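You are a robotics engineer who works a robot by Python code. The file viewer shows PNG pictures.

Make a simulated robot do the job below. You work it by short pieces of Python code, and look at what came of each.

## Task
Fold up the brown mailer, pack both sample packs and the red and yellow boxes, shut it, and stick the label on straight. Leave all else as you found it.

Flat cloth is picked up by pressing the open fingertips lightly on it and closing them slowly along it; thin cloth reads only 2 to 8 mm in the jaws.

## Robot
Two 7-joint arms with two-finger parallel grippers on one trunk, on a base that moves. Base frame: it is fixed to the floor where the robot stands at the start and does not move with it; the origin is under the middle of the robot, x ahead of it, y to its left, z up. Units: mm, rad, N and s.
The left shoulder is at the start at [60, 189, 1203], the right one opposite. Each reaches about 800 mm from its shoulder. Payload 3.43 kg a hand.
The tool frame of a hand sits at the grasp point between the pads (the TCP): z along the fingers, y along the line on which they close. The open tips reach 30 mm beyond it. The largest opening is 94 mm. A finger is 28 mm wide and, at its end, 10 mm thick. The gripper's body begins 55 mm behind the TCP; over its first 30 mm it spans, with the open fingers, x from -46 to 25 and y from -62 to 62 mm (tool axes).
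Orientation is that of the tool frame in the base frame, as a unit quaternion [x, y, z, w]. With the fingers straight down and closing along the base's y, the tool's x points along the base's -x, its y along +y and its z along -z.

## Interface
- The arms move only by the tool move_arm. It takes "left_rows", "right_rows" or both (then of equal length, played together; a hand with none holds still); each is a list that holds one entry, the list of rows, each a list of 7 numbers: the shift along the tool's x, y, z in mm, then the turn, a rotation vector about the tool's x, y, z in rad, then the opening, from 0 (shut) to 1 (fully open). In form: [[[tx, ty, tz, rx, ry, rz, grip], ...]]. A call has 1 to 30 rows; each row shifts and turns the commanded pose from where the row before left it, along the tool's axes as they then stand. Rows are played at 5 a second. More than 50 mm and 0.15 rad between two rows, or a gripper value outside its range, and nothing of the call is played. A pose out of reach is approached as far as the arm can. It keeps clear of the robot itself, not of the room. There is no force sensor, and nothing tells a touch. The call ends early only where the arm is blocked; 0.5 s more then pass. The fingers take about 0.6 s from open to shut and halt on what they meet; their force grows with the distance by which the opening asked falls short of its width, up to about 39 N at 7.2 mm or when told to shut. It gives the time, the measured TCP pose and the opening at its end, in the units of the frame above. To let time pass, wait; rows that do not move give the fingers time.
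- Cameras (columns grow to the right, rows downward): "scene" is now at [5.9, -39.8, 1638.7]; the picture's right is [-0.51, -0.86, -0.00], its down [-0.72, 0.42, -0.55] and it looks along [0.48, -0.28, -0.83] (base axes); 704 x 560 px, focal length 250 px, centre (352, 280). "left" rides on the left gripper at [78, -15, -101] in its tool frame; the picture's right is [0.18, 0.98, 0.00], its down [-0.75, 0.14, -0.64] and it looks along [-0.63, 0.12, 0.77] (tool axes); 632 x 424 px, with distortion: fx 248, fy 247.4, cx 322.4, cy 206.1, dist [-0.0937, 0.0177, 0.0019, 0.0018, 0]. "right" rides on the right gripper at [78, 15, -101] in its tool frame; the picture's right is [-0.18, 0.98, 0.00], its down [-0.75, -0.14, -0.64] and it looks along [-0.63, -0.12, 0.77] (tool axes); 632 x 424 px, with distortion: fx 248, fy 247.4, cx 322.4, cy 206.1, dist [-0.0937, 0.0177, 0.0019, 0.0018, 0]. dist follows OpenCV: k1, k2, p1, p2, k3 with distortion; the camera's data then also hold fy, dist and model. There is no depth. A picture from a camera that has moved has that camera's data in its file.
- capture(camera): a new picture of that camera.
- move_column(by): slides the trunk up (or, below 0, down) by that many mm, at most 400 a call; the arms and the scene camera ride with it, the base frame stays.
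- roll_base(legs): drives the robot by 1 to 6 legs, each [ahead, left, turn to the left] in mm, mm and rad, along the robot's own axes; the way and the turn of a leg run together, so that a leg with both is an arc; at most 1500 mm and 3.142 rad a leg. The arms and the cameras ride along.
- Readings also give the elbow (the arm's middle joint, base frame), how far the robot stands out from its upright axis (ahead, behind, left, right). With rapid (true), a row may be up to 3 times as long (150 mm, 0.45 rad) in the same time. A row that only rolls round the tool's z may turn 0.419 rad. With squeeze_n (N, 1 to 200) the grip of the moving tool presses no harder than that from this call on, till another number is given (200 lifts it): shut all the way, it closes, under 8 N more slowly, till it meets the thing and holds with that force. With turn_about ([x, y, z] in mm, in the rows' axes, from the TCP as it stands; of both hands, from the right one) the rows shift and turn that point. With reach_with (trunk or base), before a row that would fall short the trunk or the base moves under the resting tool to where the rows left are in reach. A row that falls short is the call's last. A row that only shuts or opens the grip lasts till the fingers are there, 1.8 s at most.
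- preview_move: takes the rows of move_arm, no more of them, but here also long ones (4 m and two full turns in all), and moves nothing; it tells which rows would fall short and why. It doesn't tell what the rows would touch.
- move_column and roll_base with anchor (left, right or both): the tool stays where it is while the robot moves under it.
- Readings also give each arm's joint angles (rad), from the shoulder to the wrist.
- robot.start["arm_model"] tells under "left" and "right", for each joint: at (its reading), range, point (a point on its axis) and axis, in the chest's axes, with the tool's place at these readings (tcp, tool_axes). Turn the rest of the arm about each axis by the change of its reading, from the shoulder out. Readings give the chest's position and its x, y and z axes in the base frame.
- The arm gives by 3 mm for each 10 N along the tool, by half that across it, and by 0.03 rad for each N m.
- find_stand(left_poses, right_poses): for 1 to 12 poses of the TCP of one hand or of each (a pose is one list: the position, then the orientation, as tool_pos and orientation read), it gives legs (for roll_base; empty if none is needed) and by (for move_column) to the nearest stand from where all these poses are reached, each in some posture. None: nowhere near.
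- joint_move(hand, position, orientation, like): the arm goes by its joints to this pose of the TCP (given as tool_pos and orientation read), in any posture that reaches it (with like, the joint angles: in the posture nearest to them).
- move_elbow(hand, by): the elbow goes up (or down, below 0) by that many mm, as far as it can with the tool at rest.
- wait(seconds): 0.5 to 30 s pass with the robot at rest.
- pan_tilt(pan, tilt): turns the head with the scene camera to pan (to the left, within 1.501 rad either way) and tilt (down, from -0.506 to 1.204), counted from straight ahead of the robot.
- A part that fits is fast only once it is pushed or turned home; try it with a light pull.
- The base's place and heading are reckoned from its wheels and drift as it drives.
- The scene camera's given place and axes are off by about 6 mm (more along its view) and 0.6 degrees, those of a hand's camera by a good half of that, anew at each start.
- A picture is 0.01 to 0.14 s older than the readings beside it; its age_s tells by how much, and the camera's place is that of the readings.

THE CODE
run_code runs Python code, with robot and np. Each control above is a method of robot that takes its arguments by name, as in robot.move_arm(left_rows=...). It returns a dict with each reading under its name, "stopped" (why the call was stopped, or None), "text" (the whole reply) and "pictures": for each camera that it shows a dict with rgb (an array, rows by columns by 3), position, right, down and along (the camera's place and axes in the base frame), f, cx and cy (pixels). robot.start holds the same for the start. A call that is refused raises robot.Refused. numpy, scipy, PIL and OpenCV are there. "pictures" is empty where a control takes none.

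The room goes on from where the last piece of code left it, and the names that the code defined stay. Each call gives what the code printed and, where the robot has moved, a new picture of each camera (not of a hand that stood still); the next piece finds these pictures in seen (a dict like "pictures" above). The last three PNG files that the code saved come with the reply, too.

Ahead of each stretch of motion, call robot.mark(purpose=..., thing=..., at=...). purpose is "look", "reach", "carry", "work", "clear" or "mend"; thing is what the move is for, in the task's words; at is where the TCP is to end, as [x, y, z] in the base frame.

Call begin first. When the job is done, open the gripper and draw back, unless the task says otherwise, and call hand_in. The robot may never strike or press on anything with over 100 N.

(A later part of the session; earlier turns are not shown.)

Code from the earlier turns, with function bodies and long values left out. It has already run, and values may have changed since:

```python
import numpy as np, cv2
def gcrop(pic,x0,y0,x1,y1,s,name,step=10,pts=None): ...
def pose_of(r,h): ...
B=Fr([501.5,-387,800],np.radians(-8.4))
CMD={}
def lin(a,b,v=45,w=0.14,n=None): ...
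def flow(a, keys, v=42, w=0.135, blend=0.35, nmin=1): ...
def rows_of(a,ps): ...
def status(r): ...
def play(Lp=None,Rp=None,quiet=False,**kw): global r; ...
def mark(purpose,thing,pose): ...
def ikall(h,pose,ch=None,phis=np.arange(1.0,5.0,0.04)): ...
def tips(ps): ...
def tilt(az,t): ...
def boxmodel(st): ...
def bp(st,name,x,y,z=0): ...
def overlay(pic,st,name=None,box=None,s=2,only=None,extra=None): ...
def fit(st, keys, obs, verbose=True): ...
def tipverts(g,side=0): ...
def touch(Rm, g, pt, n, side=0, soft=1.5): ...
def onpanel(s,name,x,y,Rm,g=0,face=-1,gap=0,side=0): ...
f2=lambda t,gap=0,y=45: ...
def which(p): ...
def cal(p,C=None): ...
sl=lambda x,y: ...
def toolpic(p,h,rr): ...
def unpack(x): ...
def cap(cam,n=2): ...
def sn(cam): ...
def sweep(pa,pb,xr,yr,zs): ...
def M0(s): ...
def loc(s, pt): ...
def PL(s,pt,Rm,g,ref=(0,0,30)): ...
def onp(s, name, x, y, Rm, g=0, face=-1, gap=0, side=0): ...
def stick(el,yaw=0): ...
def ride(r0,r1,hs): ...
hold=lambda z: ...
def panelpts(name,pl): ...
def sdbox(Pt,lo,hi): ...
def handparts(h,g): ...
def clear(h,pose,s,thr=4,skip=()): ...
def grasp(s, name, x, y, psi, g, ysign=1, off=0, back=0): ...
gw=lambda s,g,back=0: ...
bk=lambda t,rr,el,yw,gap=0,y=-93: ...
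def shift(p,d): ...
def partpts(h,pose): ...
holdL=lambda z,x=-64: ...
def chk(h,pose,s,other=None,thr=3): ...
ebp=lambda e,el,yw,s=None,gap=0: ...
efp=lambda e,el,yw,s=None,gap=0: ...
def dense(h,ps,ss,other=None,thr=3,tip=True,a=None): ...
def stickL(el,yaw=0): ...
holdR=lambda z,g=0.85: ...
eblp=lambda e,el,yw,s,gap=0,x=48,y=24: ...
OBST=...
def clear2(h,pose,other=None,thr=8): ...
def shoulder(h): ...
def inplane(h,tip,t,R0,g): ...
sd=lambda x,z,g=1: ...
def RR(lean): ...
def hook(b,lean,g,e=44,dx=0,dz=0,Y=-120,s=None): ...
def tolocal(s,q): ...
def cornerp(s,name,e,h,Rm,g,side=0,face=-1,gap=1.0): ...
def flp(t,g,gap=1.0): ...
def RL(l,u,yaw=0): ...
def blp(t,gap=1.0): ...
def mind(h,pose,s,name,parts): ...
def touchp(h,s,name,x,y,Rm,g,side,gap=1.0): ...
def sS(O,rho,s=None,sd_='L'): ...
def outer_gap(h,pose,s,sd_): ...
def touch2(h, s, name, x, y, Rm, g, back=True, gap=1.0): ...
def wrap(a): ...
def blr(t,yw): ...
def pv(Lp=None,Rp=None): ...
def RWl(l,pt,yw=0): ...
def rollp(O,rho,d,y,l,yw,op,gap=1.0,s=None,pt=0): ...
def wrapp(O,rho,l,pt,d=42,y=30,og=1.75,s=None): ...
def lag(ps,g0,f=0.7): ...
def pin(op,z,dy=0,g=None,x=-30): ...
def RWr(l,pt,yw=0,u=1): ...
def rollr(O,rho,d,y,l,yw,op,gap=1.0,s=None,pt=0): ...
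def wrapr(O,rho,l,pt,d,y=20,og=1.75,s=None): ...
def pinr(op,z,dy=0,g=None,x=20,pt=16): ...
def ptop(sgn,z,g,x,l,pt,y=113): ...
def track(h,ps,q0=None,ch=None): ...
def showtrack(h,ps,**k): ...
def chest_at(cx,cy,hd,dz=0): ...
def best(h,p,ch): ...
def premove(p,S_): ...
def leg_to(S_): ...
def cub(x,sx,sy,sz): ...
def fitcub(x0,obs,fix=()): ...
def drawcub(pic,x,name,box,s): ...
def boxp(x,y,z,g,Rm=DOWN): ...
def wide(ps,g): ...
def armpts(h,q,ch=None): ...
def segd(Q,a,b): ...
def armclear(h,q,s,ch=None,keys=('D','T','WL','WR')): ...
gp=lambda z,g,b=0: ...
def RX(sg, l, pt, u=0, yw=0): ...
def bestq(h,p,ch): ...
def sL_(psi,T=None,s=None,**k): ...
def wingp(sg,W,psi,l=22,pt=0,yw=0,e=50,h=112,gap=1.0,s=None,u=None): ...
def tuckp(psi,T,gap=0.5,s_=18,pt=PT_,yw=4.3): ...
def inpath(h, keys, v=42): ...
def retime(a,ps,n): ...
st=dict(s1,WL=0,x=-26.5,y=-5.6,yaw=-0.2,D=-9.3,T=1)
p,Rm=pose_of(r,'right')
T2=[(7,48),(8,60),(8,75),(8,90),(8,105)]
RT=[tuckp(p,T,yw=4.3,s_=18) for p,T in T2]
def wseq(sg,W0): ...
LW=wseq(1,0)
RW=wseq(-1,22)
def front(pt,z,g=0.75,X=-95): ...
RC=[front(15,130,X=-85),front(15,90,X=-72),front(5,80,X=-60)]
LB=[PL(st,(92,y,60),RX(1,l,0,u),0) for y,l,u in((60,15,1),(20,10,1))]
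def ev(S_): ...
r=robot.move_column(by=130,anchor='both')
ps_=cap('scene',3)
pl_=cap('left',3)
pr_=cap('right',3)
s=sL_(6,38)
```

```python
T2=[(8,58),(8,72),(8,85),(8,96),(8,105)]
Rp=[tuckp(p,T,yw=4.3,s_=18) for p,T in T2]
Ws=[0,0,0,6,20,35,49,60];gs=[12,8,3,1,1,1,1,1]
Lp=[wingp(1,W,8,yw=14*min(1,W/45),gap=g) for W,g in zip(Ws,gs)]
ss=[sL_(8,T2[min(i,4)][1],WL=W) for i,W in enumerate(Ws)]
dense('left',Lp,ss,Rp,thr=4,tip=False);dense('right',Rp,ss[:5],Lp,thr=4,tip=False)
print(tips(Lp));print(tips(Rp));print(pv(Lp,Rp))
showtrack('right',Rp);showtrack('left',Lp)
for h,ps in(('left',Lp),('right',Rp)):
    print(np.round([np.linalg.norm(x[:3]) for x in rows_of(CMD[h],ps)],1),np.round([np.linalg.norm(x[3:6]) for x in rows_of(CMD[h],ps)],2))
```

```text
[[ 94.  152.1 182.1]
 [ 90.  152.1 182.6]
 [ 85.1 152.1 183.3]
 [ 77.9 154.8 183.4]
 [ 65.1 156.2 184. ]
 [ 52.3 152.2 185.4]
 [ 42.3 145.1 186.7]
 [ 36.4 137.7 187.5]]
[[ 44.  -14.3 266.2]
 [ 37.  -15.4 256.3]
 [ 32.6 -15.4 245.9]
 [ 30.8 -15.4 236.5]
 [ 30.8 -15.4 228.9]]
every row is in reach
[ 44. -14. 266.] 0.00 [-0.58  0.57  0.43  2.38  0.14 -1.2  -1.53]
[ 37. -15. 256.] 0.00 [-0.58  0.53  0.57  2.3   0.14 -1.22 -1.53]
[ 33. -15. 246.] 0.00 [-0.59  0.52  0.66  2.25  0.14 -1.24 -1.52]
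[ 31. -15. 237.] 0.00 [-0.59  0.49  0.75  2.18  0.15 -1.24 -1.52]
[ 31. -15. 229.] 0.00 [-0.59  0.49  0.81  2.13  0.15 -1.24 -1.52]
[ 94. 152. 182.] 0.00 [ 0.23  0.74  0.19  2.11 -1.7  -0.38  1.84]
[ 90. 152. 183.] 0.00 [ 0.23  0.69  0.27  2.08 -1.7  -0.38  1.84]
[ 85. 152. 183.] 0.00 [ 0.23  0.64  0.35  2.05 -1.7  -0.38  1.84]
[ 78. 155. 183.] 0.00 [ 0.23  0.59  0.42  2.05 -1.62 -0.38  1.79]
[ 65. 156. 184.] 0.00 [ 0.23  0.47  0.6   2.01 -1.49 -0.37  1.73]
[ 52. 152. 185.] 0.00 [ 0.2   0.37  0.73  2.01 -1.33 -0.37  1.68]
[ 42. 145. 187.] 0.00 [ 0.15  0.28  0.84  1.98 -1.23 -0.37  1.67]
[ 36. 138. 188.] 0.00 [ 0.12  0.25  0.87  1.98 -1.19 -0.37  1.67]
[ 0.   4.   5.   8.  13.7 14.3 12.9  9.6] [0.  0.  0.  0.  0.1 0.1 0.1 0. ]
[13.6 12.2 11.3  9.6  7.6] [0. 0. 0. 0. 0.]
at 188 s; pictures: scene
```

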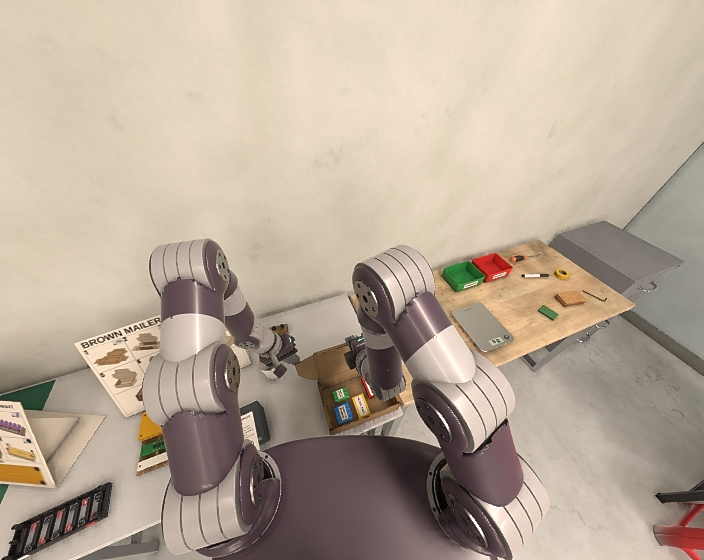

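```python
T2=[(5.5,56),(5,70),(5,83),(5,94),(5,103)]
Rp=[tuckp(p,T,yw=4.3,s_=18) for p,T in T2]
Ws=[0,0,0,6,20,35,49,60];gs=[13,10,4,1,1,1,1,1]
Lp=[wingp(1,W,6.5,yw=14*min(1,W/45),gap=g) for W,g in zip(Ws,gs)]
mark('work','tuck flap and left wing of the mailer',Rp[-1])
play(Lp,Rp)
ps_=cap('scene',3);pl_=cap('left',3);pr_=cap('right',3)
s=sL_(6,104,WL=60)
overlay(ps_,s,'a.png',(260,300,460,500),5,only=['D','T','WL','WR','F','SL','SR'])
overlay(pl_,s,'b.png',None,2,only=['D','T','WL','WR','F','SL','SR','B'])
overlay(pr_,s,'c.png',None,2,only=['D','T','WL','WR','F','SL','SR','B','IL'])
```

```text
left tip [ 30.2 138.  183.1] err [-3.1  0.1 -3.6] rot [ 0.3 -0.1 -0.3] w 0.0 q [0.115, 0.646, 0.272, 2.375, -0.81, -0.468, 1.257]
right tip [ 22.  -14.7 232.8] err [-1.   0.7  3.7] rot [-0.1 -0.3  0. ] w 0.0 q [-0.621, 0.691, 0.51, 2.356, 0.169, -1.375, -1.492]
t 189.8 chest z 1280.0 stopped None
at 190 s; pictures: scene, right, left, a.png, b.png, c.png
```

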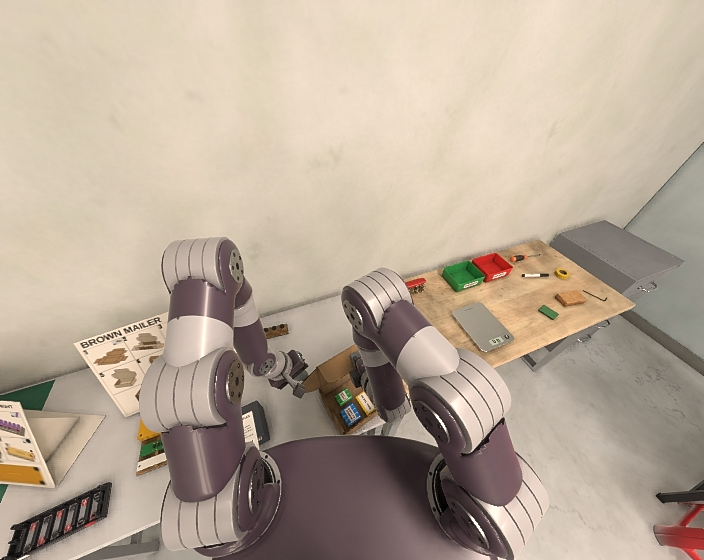

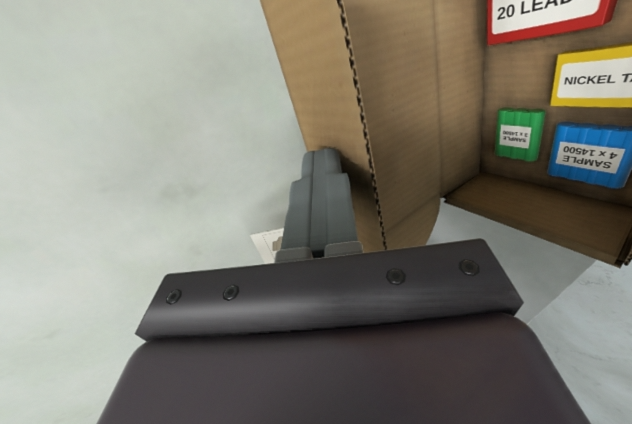

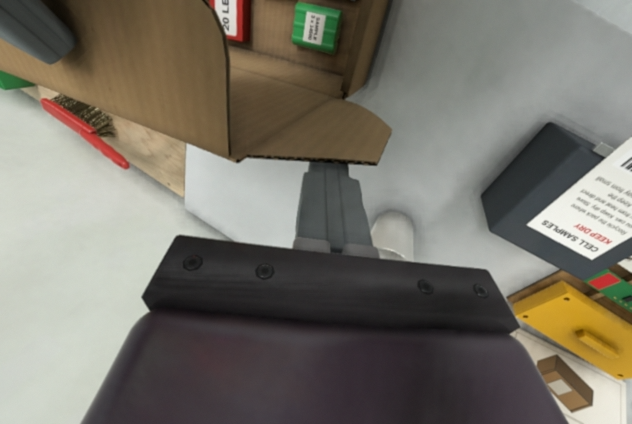

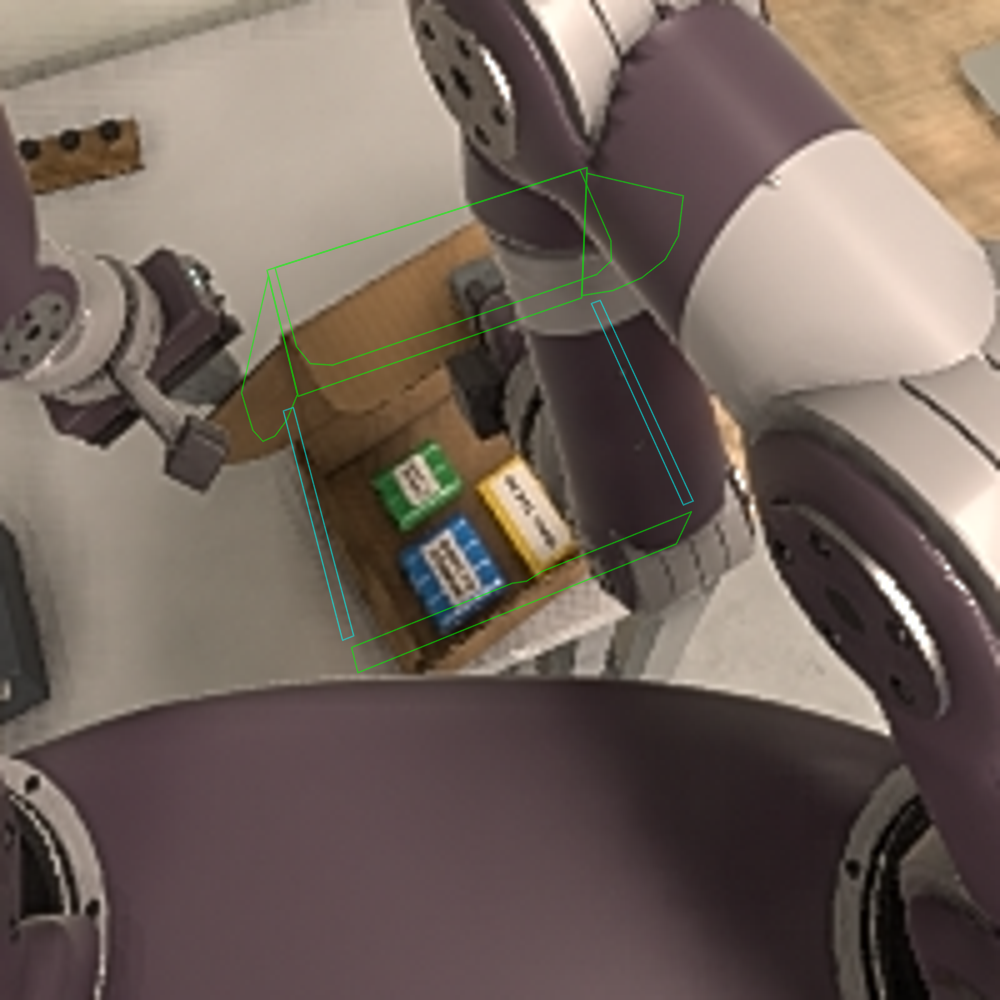

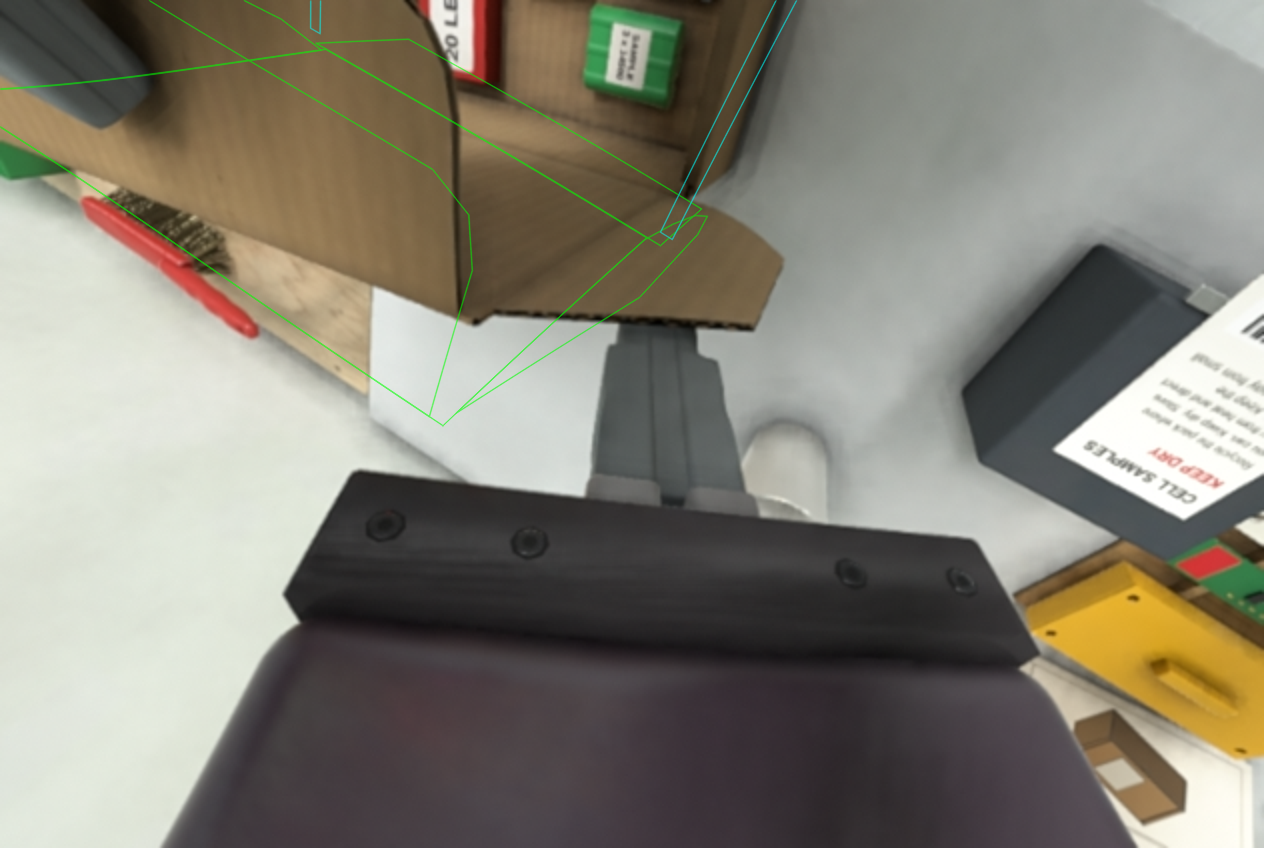

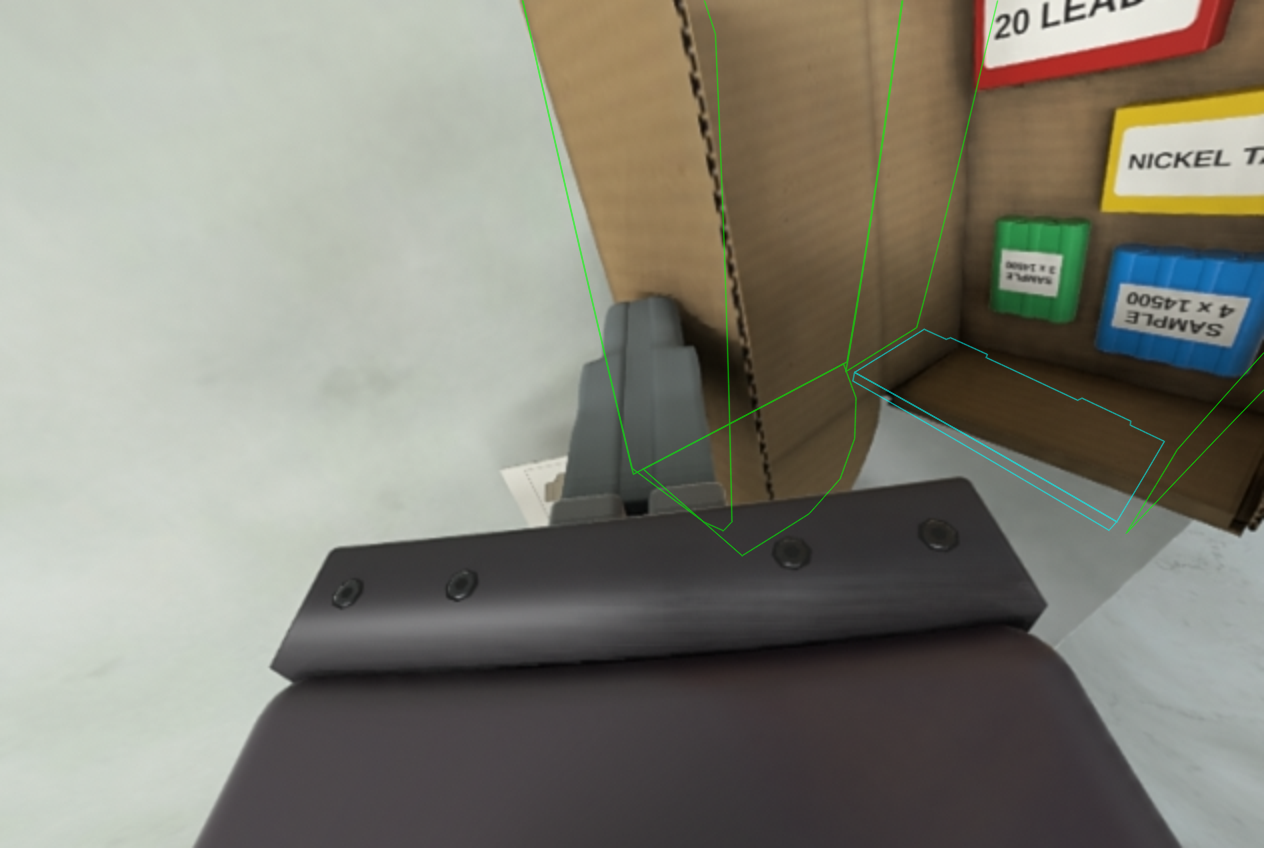

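```python
gcrop(ps_,290,330,410,450,9,'a.png',10)
gcrop(pl_,190,0,410,180,5.5,'b.png',10)
gcrop(pr_,400,130,632,290,5.2,'c.png',10)
```

```text
at 190 s; pictures: a.png, b.png, c.png
```

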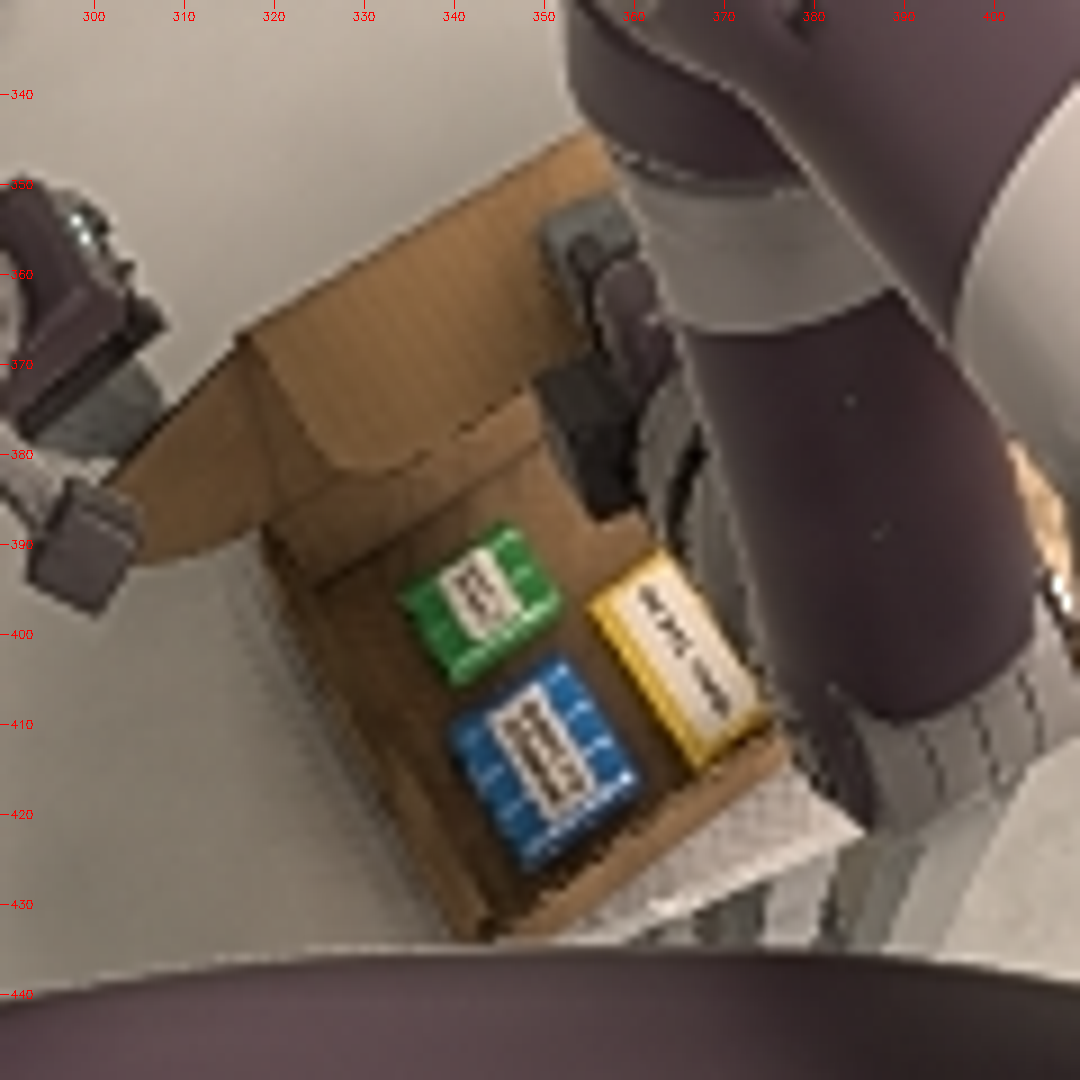

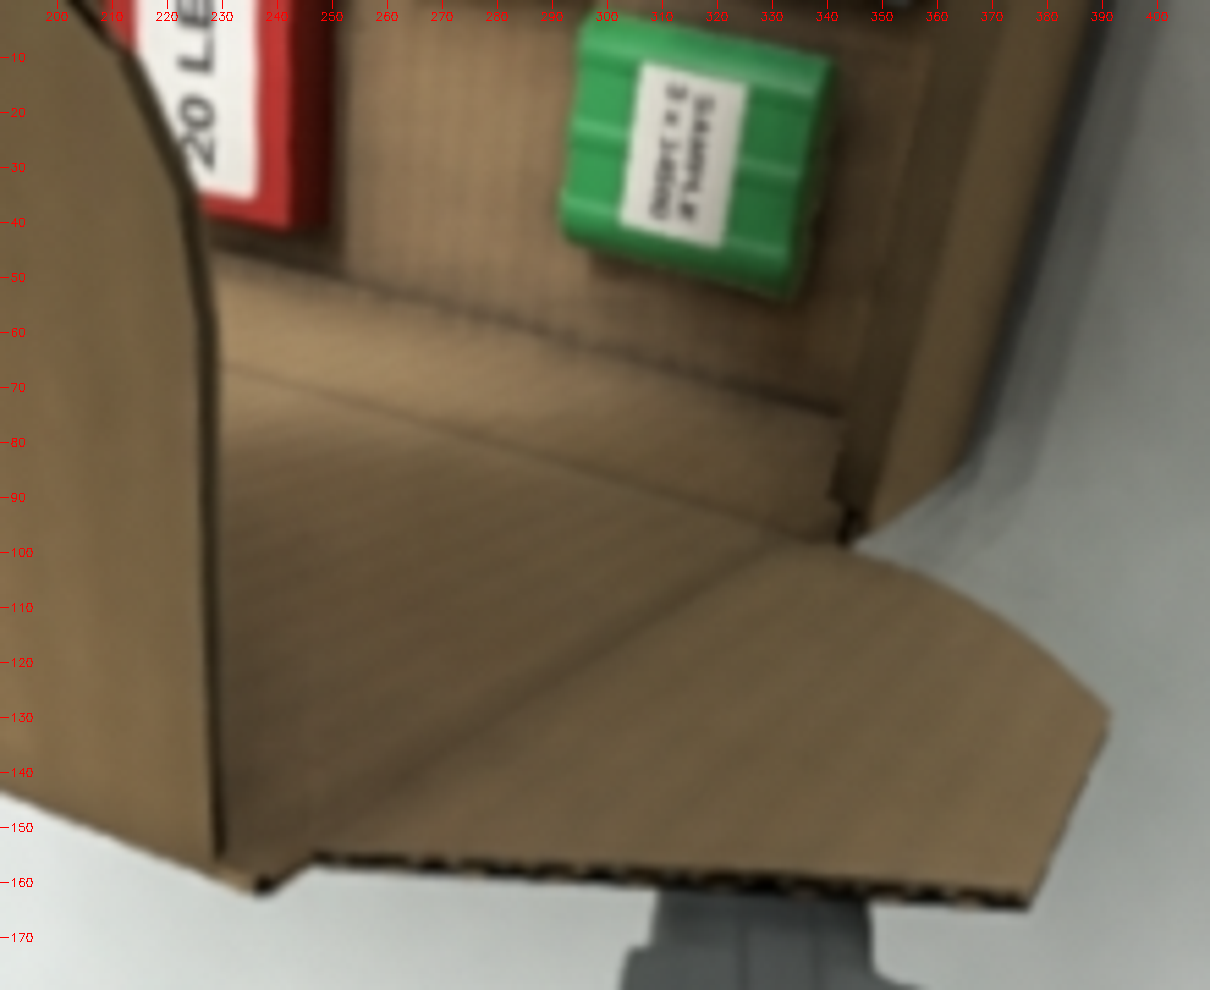

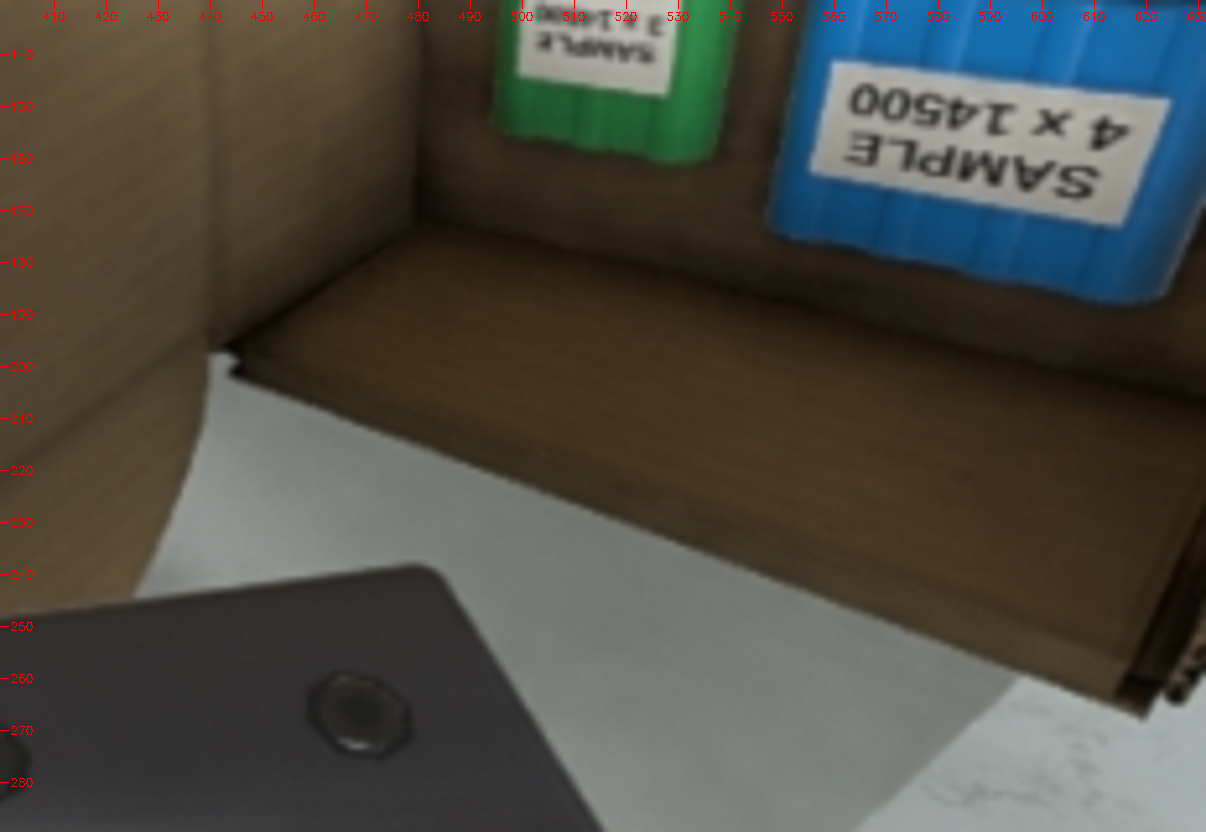

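```python
obs=[(pl_,'WL',(64,-123,0),(376.5,163.5)),(pl_,'WL',(0,-146,0),(246.5,155.5)),(pl_,'D',(152,106,0),(237,160.5)),(pl_,'T',(0,101,0),(229.5,155.5)),(pl_,'D',(0,106,0),(333,97)),(pl_,'B',(72,114,0),(343.5,98.5)),(pl_,'B',(0,109.5,1.5),(343,75.5)),(pl_,'OL',(0,77,-1.5),(365.5,83.5)),
(pl_,'T',(40,101,0),(227,60)),
(pr_,'B',(72,114,0),(443,197)),(pr_,'B',(1.5,109.5,1.5),(479.5,172)),(pr_,'OL',(72,77,0),(443.5,201)),(pr_,'OL',(72,-77,0),(620,266.5)),(pr_,'F',(72,-114,0),(626,264)),
(ps_,'D',(152,106,0),(316.3,366.7)),(ps_,'B',(72,114,0),(318.7,388.7)),(ps_,'F',(72,-114,0),(343.5,433))]
s0=dict(st,yaw=12,x=-28,y=-15,WL=20,T=100,D=0)
s1=fit(s0,['x','y','yaw','D','WL','T'],obs)
s2=fit(s0,['x','y','yaw','D','WL','T','z','pitch','roll'],obs)
overlay(ps_,s1,'a.png',(260,300,460,500),5,only=['D','T','WL','WR','F','SL','SR','base'])
overlay(pl_,s1,'b.png',None,2,only=['D','T','WL','WR','F','SL','SR','B'])
overlay(pr_,s1,'c.png',None,2,only=['D','T','WL','WR','F','SL','SR','B','IL'])
for sx in(1,-1):
    for sy in(1,-1): print(bp(s1,'base',sx*78,sy*119.5))
```

```text
{'x': 29.9, 'y': -9.4, 'yaw': 24.0, 'D': 16.7, 'WL': 1.5, 'T': 80.9} res [   9.6    1.7    6.1   -1.1    8.4   -4.2    7.5   -0.8    3.8   36.3    0.9   35.7   14.9   36.3   17.4 -129.2    0.1    4.9  -24.1   -1.5  -26.5   -1.6
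  123.5   24.4 -198.9  -68.   -55.8  -42.2   -1.2    1.    -7.4   -7.9   -0.9  -15.4]
{'x': -14.8, 'y': 8.4, 'yaw': -19.4, 'D': -78.7, 'WL': 36.1, 'T': 85.8, 'z': -36.3, 'pitch': -65.1, 'roll': 2.7} res [  -4.1   -1.    -7.   -16.9   -6.3  -16.4   -5.6  -19.    34.4  -34.    29.3  -27.7   -9.2   31.    37.3  -18.4   12.8   25.5   21.6   21.6  -35.9   -2.8
  113.3    5.  -155.4  -46.4  -65.7  -59.7    2.4   -0.    -1.2   10.2  -25.3    0.6]
[ 52.6 131.5   1.5]
[149.8 -86.8   1.5]
[-90.   68.    1.5]
[   7.2 -150.3    1.5]
at 190 s; pictures: a.png, b.png, c.png
```

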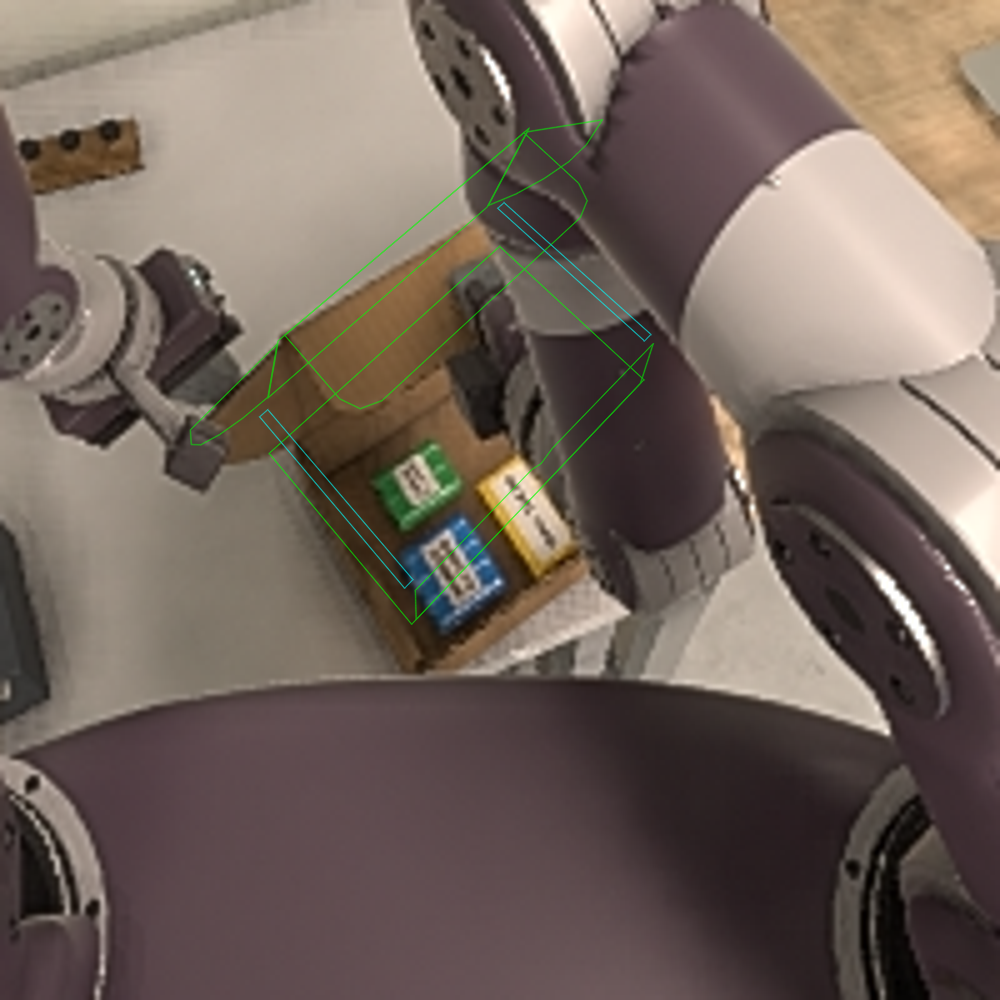

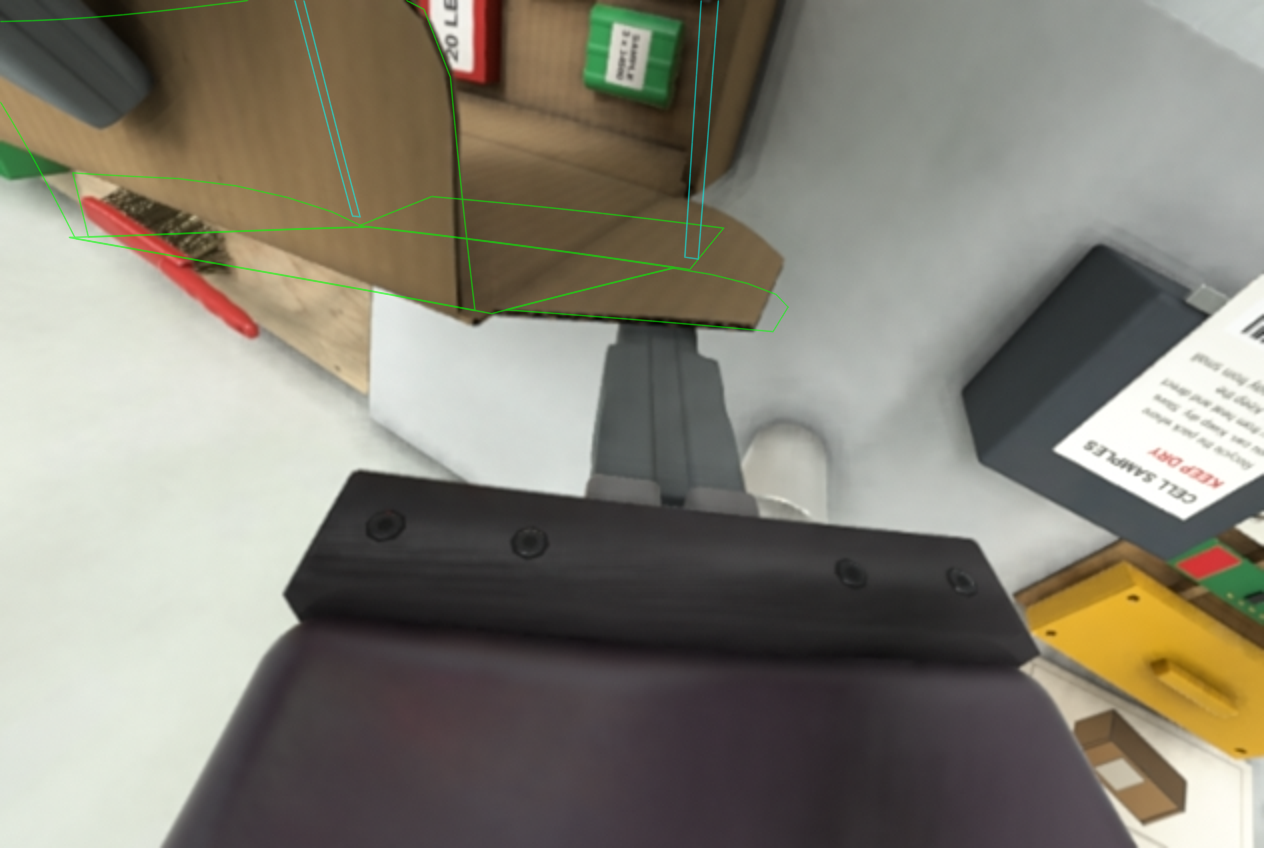

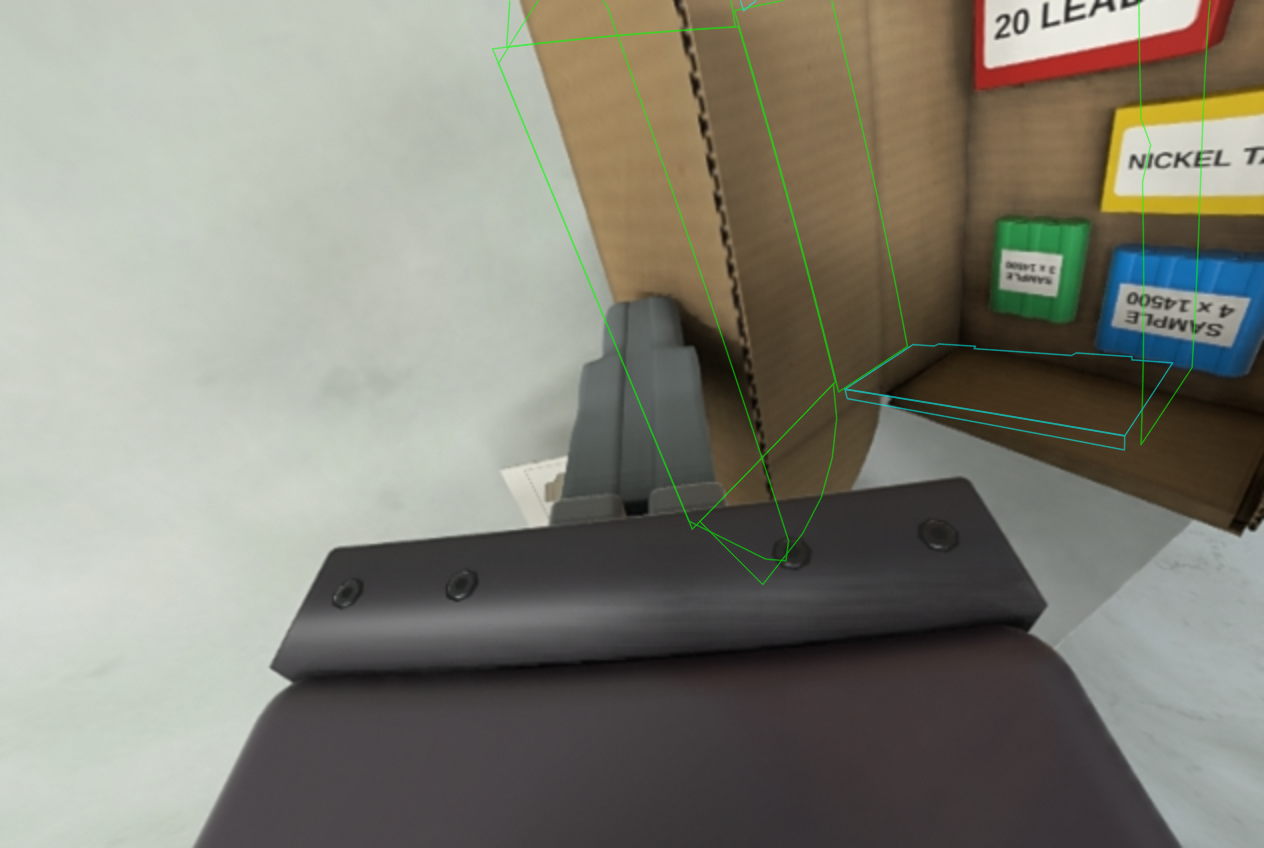

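```python
obs=[(p,n,(q[0],-q[1],q[2]) if n=='OL' else q,uv) for p,n,q,uv in obs]
s1=fit(s0,['x','y','yaw','D','WL','T'],obs)
s2=fit(s0,['x','y','yaw','D','WL','T','z','pitch','roll'],obs)
overlay(ps_,s1,'a.png',(260,300,460,500),5,only=['D','T','WL','WR','F','SL','SR','base'])
overlay(pl_,s1,'b.png',None,2,only=['D','T','WL','WR','F','SL','SR','B'])
overlay(pr_,s1,'c.png',None,2,only=['D','T','WL','WR','F','SL','SR','B','IL'])
for sx in(1,-1):
    for sy in(1,-1): print(bp(s1,'base',sx*78,sy*119.5))
```

```text
{'x': -28.5, 'y': -19.4, 'yaw': 12.8, 'D': 2.4, 'WL': 7.4, 'T': 93.7} res [ 2.7  0.6 -4.7 -2.5 -2.8 -2.5 -3.9 -1.   2.9 -2.7  0.4 -1.8 16.2  4.1  1.3  0.4  0.3  4.3 -0.5  0.3 -0.9 -1.5  0.9 -0.2 -1.  -1.5 -1.  -1.3 -0.4 -0.2 -0.
 -0.7 -0.2  0.7]
{'x': -28.1, 'y': -25.1, 'yaw': 13.0, 'D': 4.0, 'WL': 6.0, 'T': 91.7, 'z': 7.6, 'pitch': 1.1, 'roll': -2.1} res [ 6.3  1.7 -2.7 -1.7 -0.5 -1.6 -2.2  0.  -0.5 -3.3 -2.9 -2.5 11.7  1.8 -3.1 -2.   0.3  2.5 -1.4 -0.9 -0.5 -4.3  0.1 -1.4 -1.  -1.  -1.  -0.7 -1.1  0.4  0.7
 -1.3  0.8 -0.4]
[ 21.1 114.4   1.5]
[  74.  -118.6    1.5]
[-131.    79.8    1.5]
[ -78.1 -153.2    1.5]
at 190 s; pictures: a.png, b.png, c.png
```

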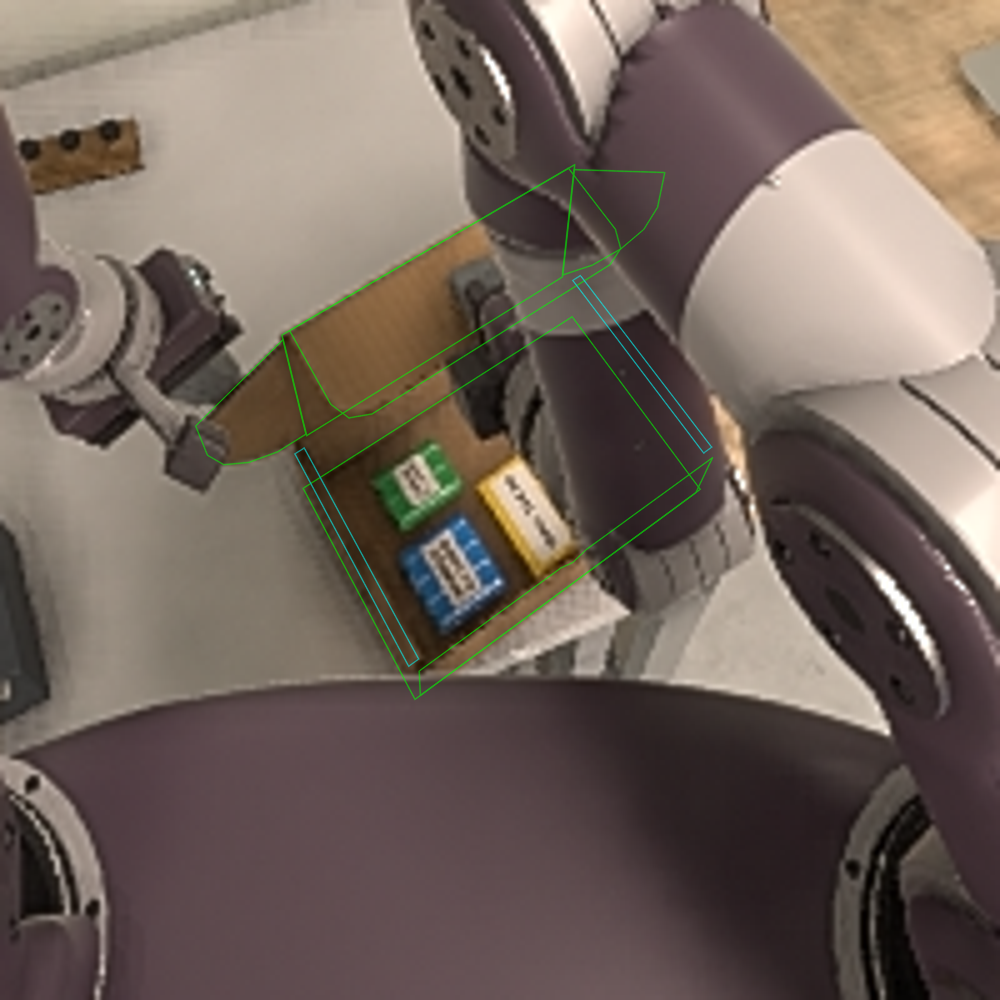

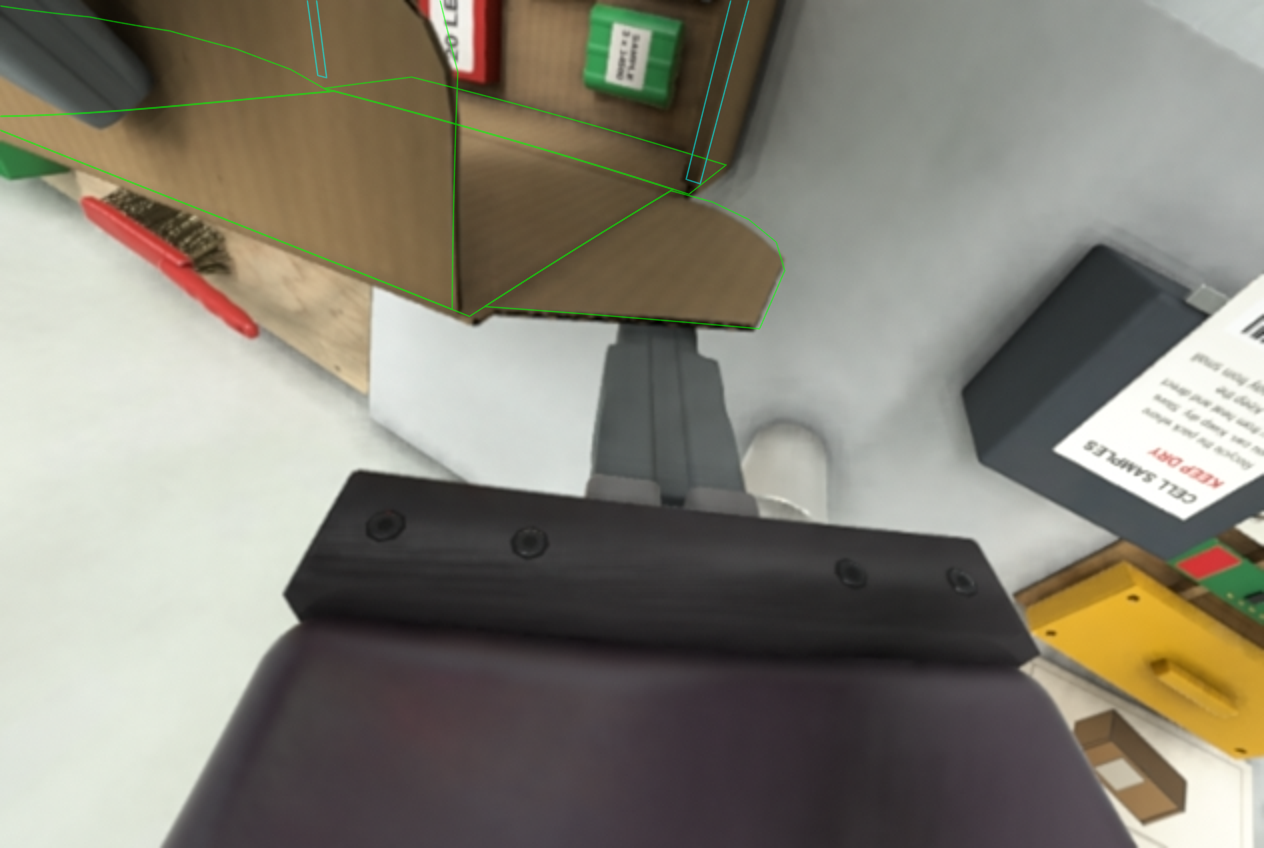

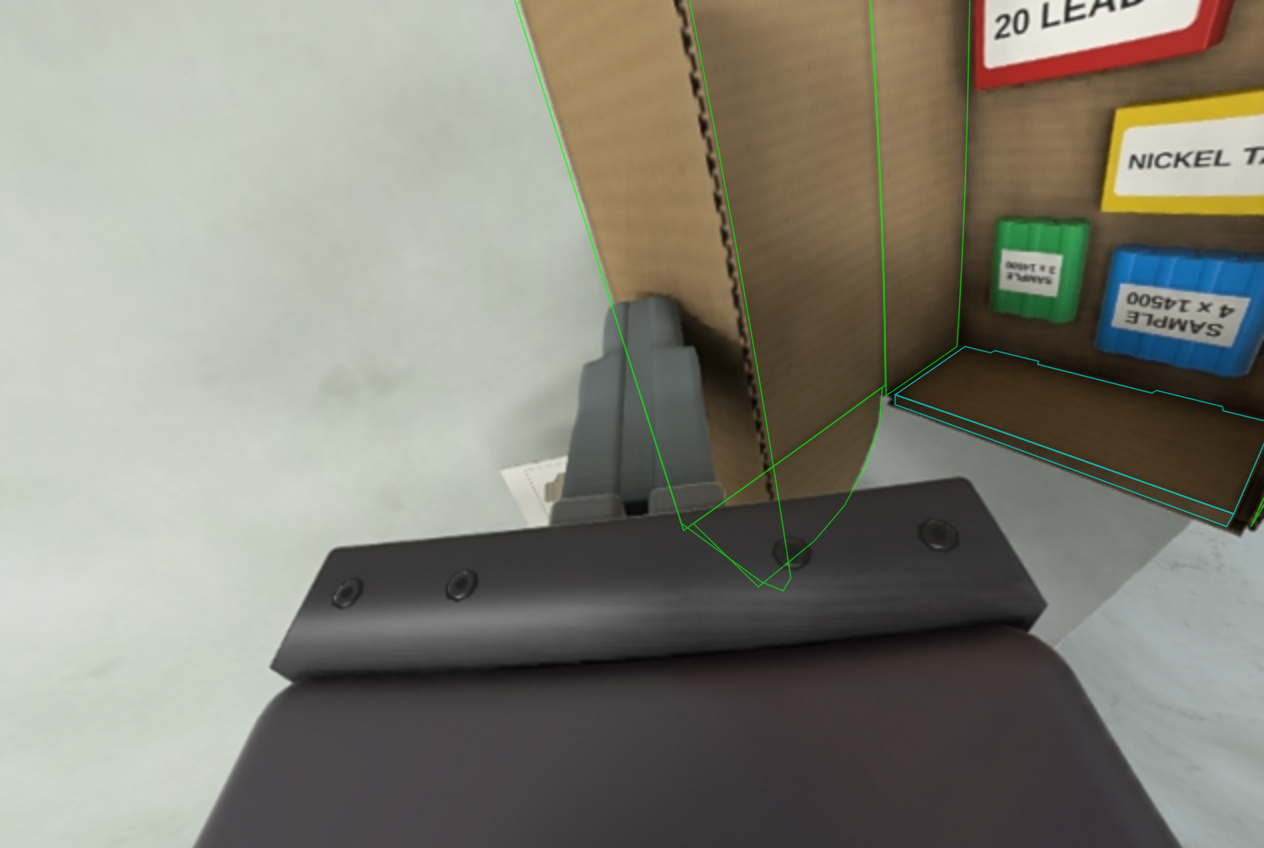

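```python
st=dict(s1,WL=0,T=41,D=-9)
sG=dict(st,x=-22,y=15,yaw=-2)   # where the box is to go
def tgrip(s,depth,g,pt=36,y=20): return PL(s,tolocal(s,bp(s,'T',67,y,0)),RX(-1,0,pt),g,(0,0,30-depth))
pre=tgrip(st,-16,0.5);print(tips([pre]),bp(st,'T',67,20,0))
a=CMD['right']
up=PL(st,(62,0,297),RX(-1,0,44),0)
Rp=lin(a,up,n=4)+lin(up,pre,n=2)
Rp[-2]=(Rp[-2][0],Rp[-2][1],0.5);Rp[-3]=(Rp[-3][0],Rp[-3][1],0.0)
wB=wingp(1,0,10,gap=14,s=sG)
print(tips([wB]))
al=CMD['left']
mid=PL(st,(128,150,183),RX(1,22,0,1,-5),0)
Lp=retime(al,flow(al,[mid,wB],v=25),6)
print(tips(Lp));print(tips(Rp))
ss=[sL_(p,T) for p,T in((0,75),(1,58),(5,45),(11,41),(11.5,41),(11.5,41))]
dense('left',Lp,ss,Rp,thr=6);dense('right',Rp,ss,Lp,thr=4,tip=False)
print(pv(Lp,Rp));showtrack('right',Rp);showtrack('left',Lp)
for h,ps in(('left',Lp),('right',Rp)):
    print(np.round([np.linalg.norm(x[:3]) for x in rows_of(CMD[h],ps)],1),np.round([np.linalg.norm(x[3:6]) for x in rows_of(CMD[h],ps)],2))
```

```text
[[ 33.   15.1 294.1]] [ 42.1  17.2 281.2]
[[109.2 169.1 180.4]]
[[ 45.3 144.7 185.3]
 [ 57.5 151.1 183.9]
 [ 70.  156.9 182.7]
 [ 83.  161.1 181.9]
 [ 96.1 165.1 181.2]
 [109.2 169.1 180.4]]
[[ 25.3 -12.9 245.9]
 [ 27.6 -10.4 262.9]
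 [ 29.8  -8.  279.9]
 [ 32.   -5.7 297. ]
 [ 32.5   4.7 295.5]
 [ 33.   15.1 294.1]]
 row 0 {'T/fin+': -3.0}
every row is in reach
[ 25. -13. 246.] 0.00 [-0.57  0.56  0.53  2.35  0.1  -1.21 -1.54]
[ 28. -10. 263.] 0.00 [-0.55  0.44  0.51  2.37  0.04 -1.04 -1.57]
[ 30.  -8. 280.] 0.00 [-0.52  0.31  0.53  2.34 -0.01 -0.86 -1.58]
[ 32.  -6. 297.] 0.00 [-0.5   0.2   0.53  2.31 -0.08 -0.67 -1.56]
[ 33.   5. 296.] 0.50 [-0.55  0.17  0.54  2.25 -0.03 -0.52 -1.56]
[ 33.  15. 294.] 0.50 [-0.59  0.19  0.49  2.22  0.02 -0.39 -1.58]
[ 45. 145. 185.] 0.00 [ 0.16  0.66  0.25  2.33 -0.98 -0.43  1.35]
[ 58. 151. 184.] 0.00 [ 0.2   0.63  0.32  2.23 -1.17 -0.4   1.47]
[ 70. 157. 183.] 0.00 [ 0.23  0.67  0.27  2.2  -1.34 -0.38  1.57]
[ 83. 161. 182.] 0.00 [ 0.25  0.73  0.18  2.19 -1.51 -0.38  1.68]
[ 96. 165. 181.] 0.00 [ 0.27  0.72  0.23  2.09 -1.72 -0.39  1.84]
[109. 169. 180.] 0.00 [ 0.29  0.79  0.12  2.09 -1.88 -0.4   1.94]
[14.4 14.3 14.3 14.2 14.2 14.3] [0.  0.  0.  0.1 0.1 0.1]
[18.5 18.5 18.5 18.5 10.9 10.9] [0.1 0.1 0.1 0.1 0.1 0.1]
at 190 s; pictures: scene
```

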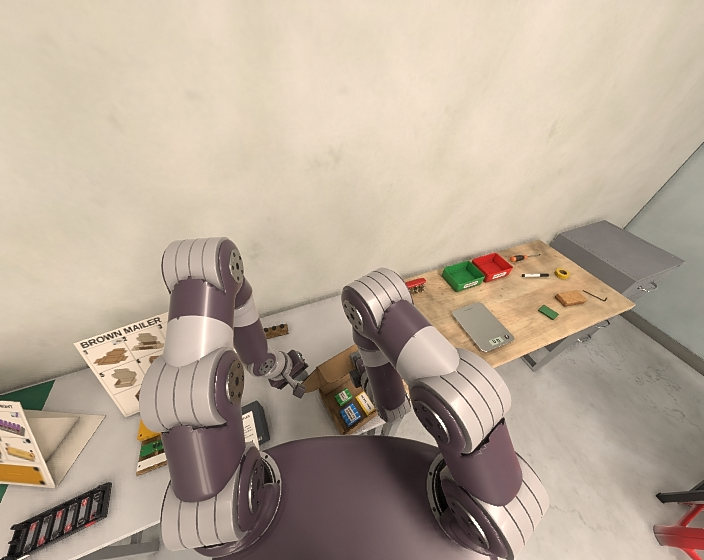

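```python
Rp[-2]=(Rp[-2][0],Rp[-2][1],0.0)
mark('mend','tuck flap of the mailer',Rp[-1])
play(Lp,Rp)
ps_=cap('scene',3);pl_=cap('left',3);pr_=cap('right',3)
s=st
overlay(ps_,s,'a.png',(260,300,460,500),5,only=['D','T','WL','WR','F','SL','SR'])
overlay(pl_,s,'b.png',None,2,only=['D','T','WL','WR','F','SL','SR','B'])
overlay(pr_,s,'c.png',None,2,only=['D','T','WL','WR','F','SL','SR','B','IL'])
```

```text
left tip [106.6 169.6 176.2] err [-2.4  0.3 -4.1] rot [ 0.3  0.3 -0.2] w 0.0 q [0.288, 0.888, -0.044, 2.182, -1.834, -0.393, 1.883]
right tip [ 31.1  15.  296.2] err [-2. -0.  2.] rot [-0.  -0.4 -0.2] w 46.6 q [-0.604, 0.269, 0.346, 2.316, 0.049, -0.426, -1.592]
t 192.0 chest z 1281.2 stopped None
at 192 s; pictures: scene, right, left, a.png, b.png, c.png
```

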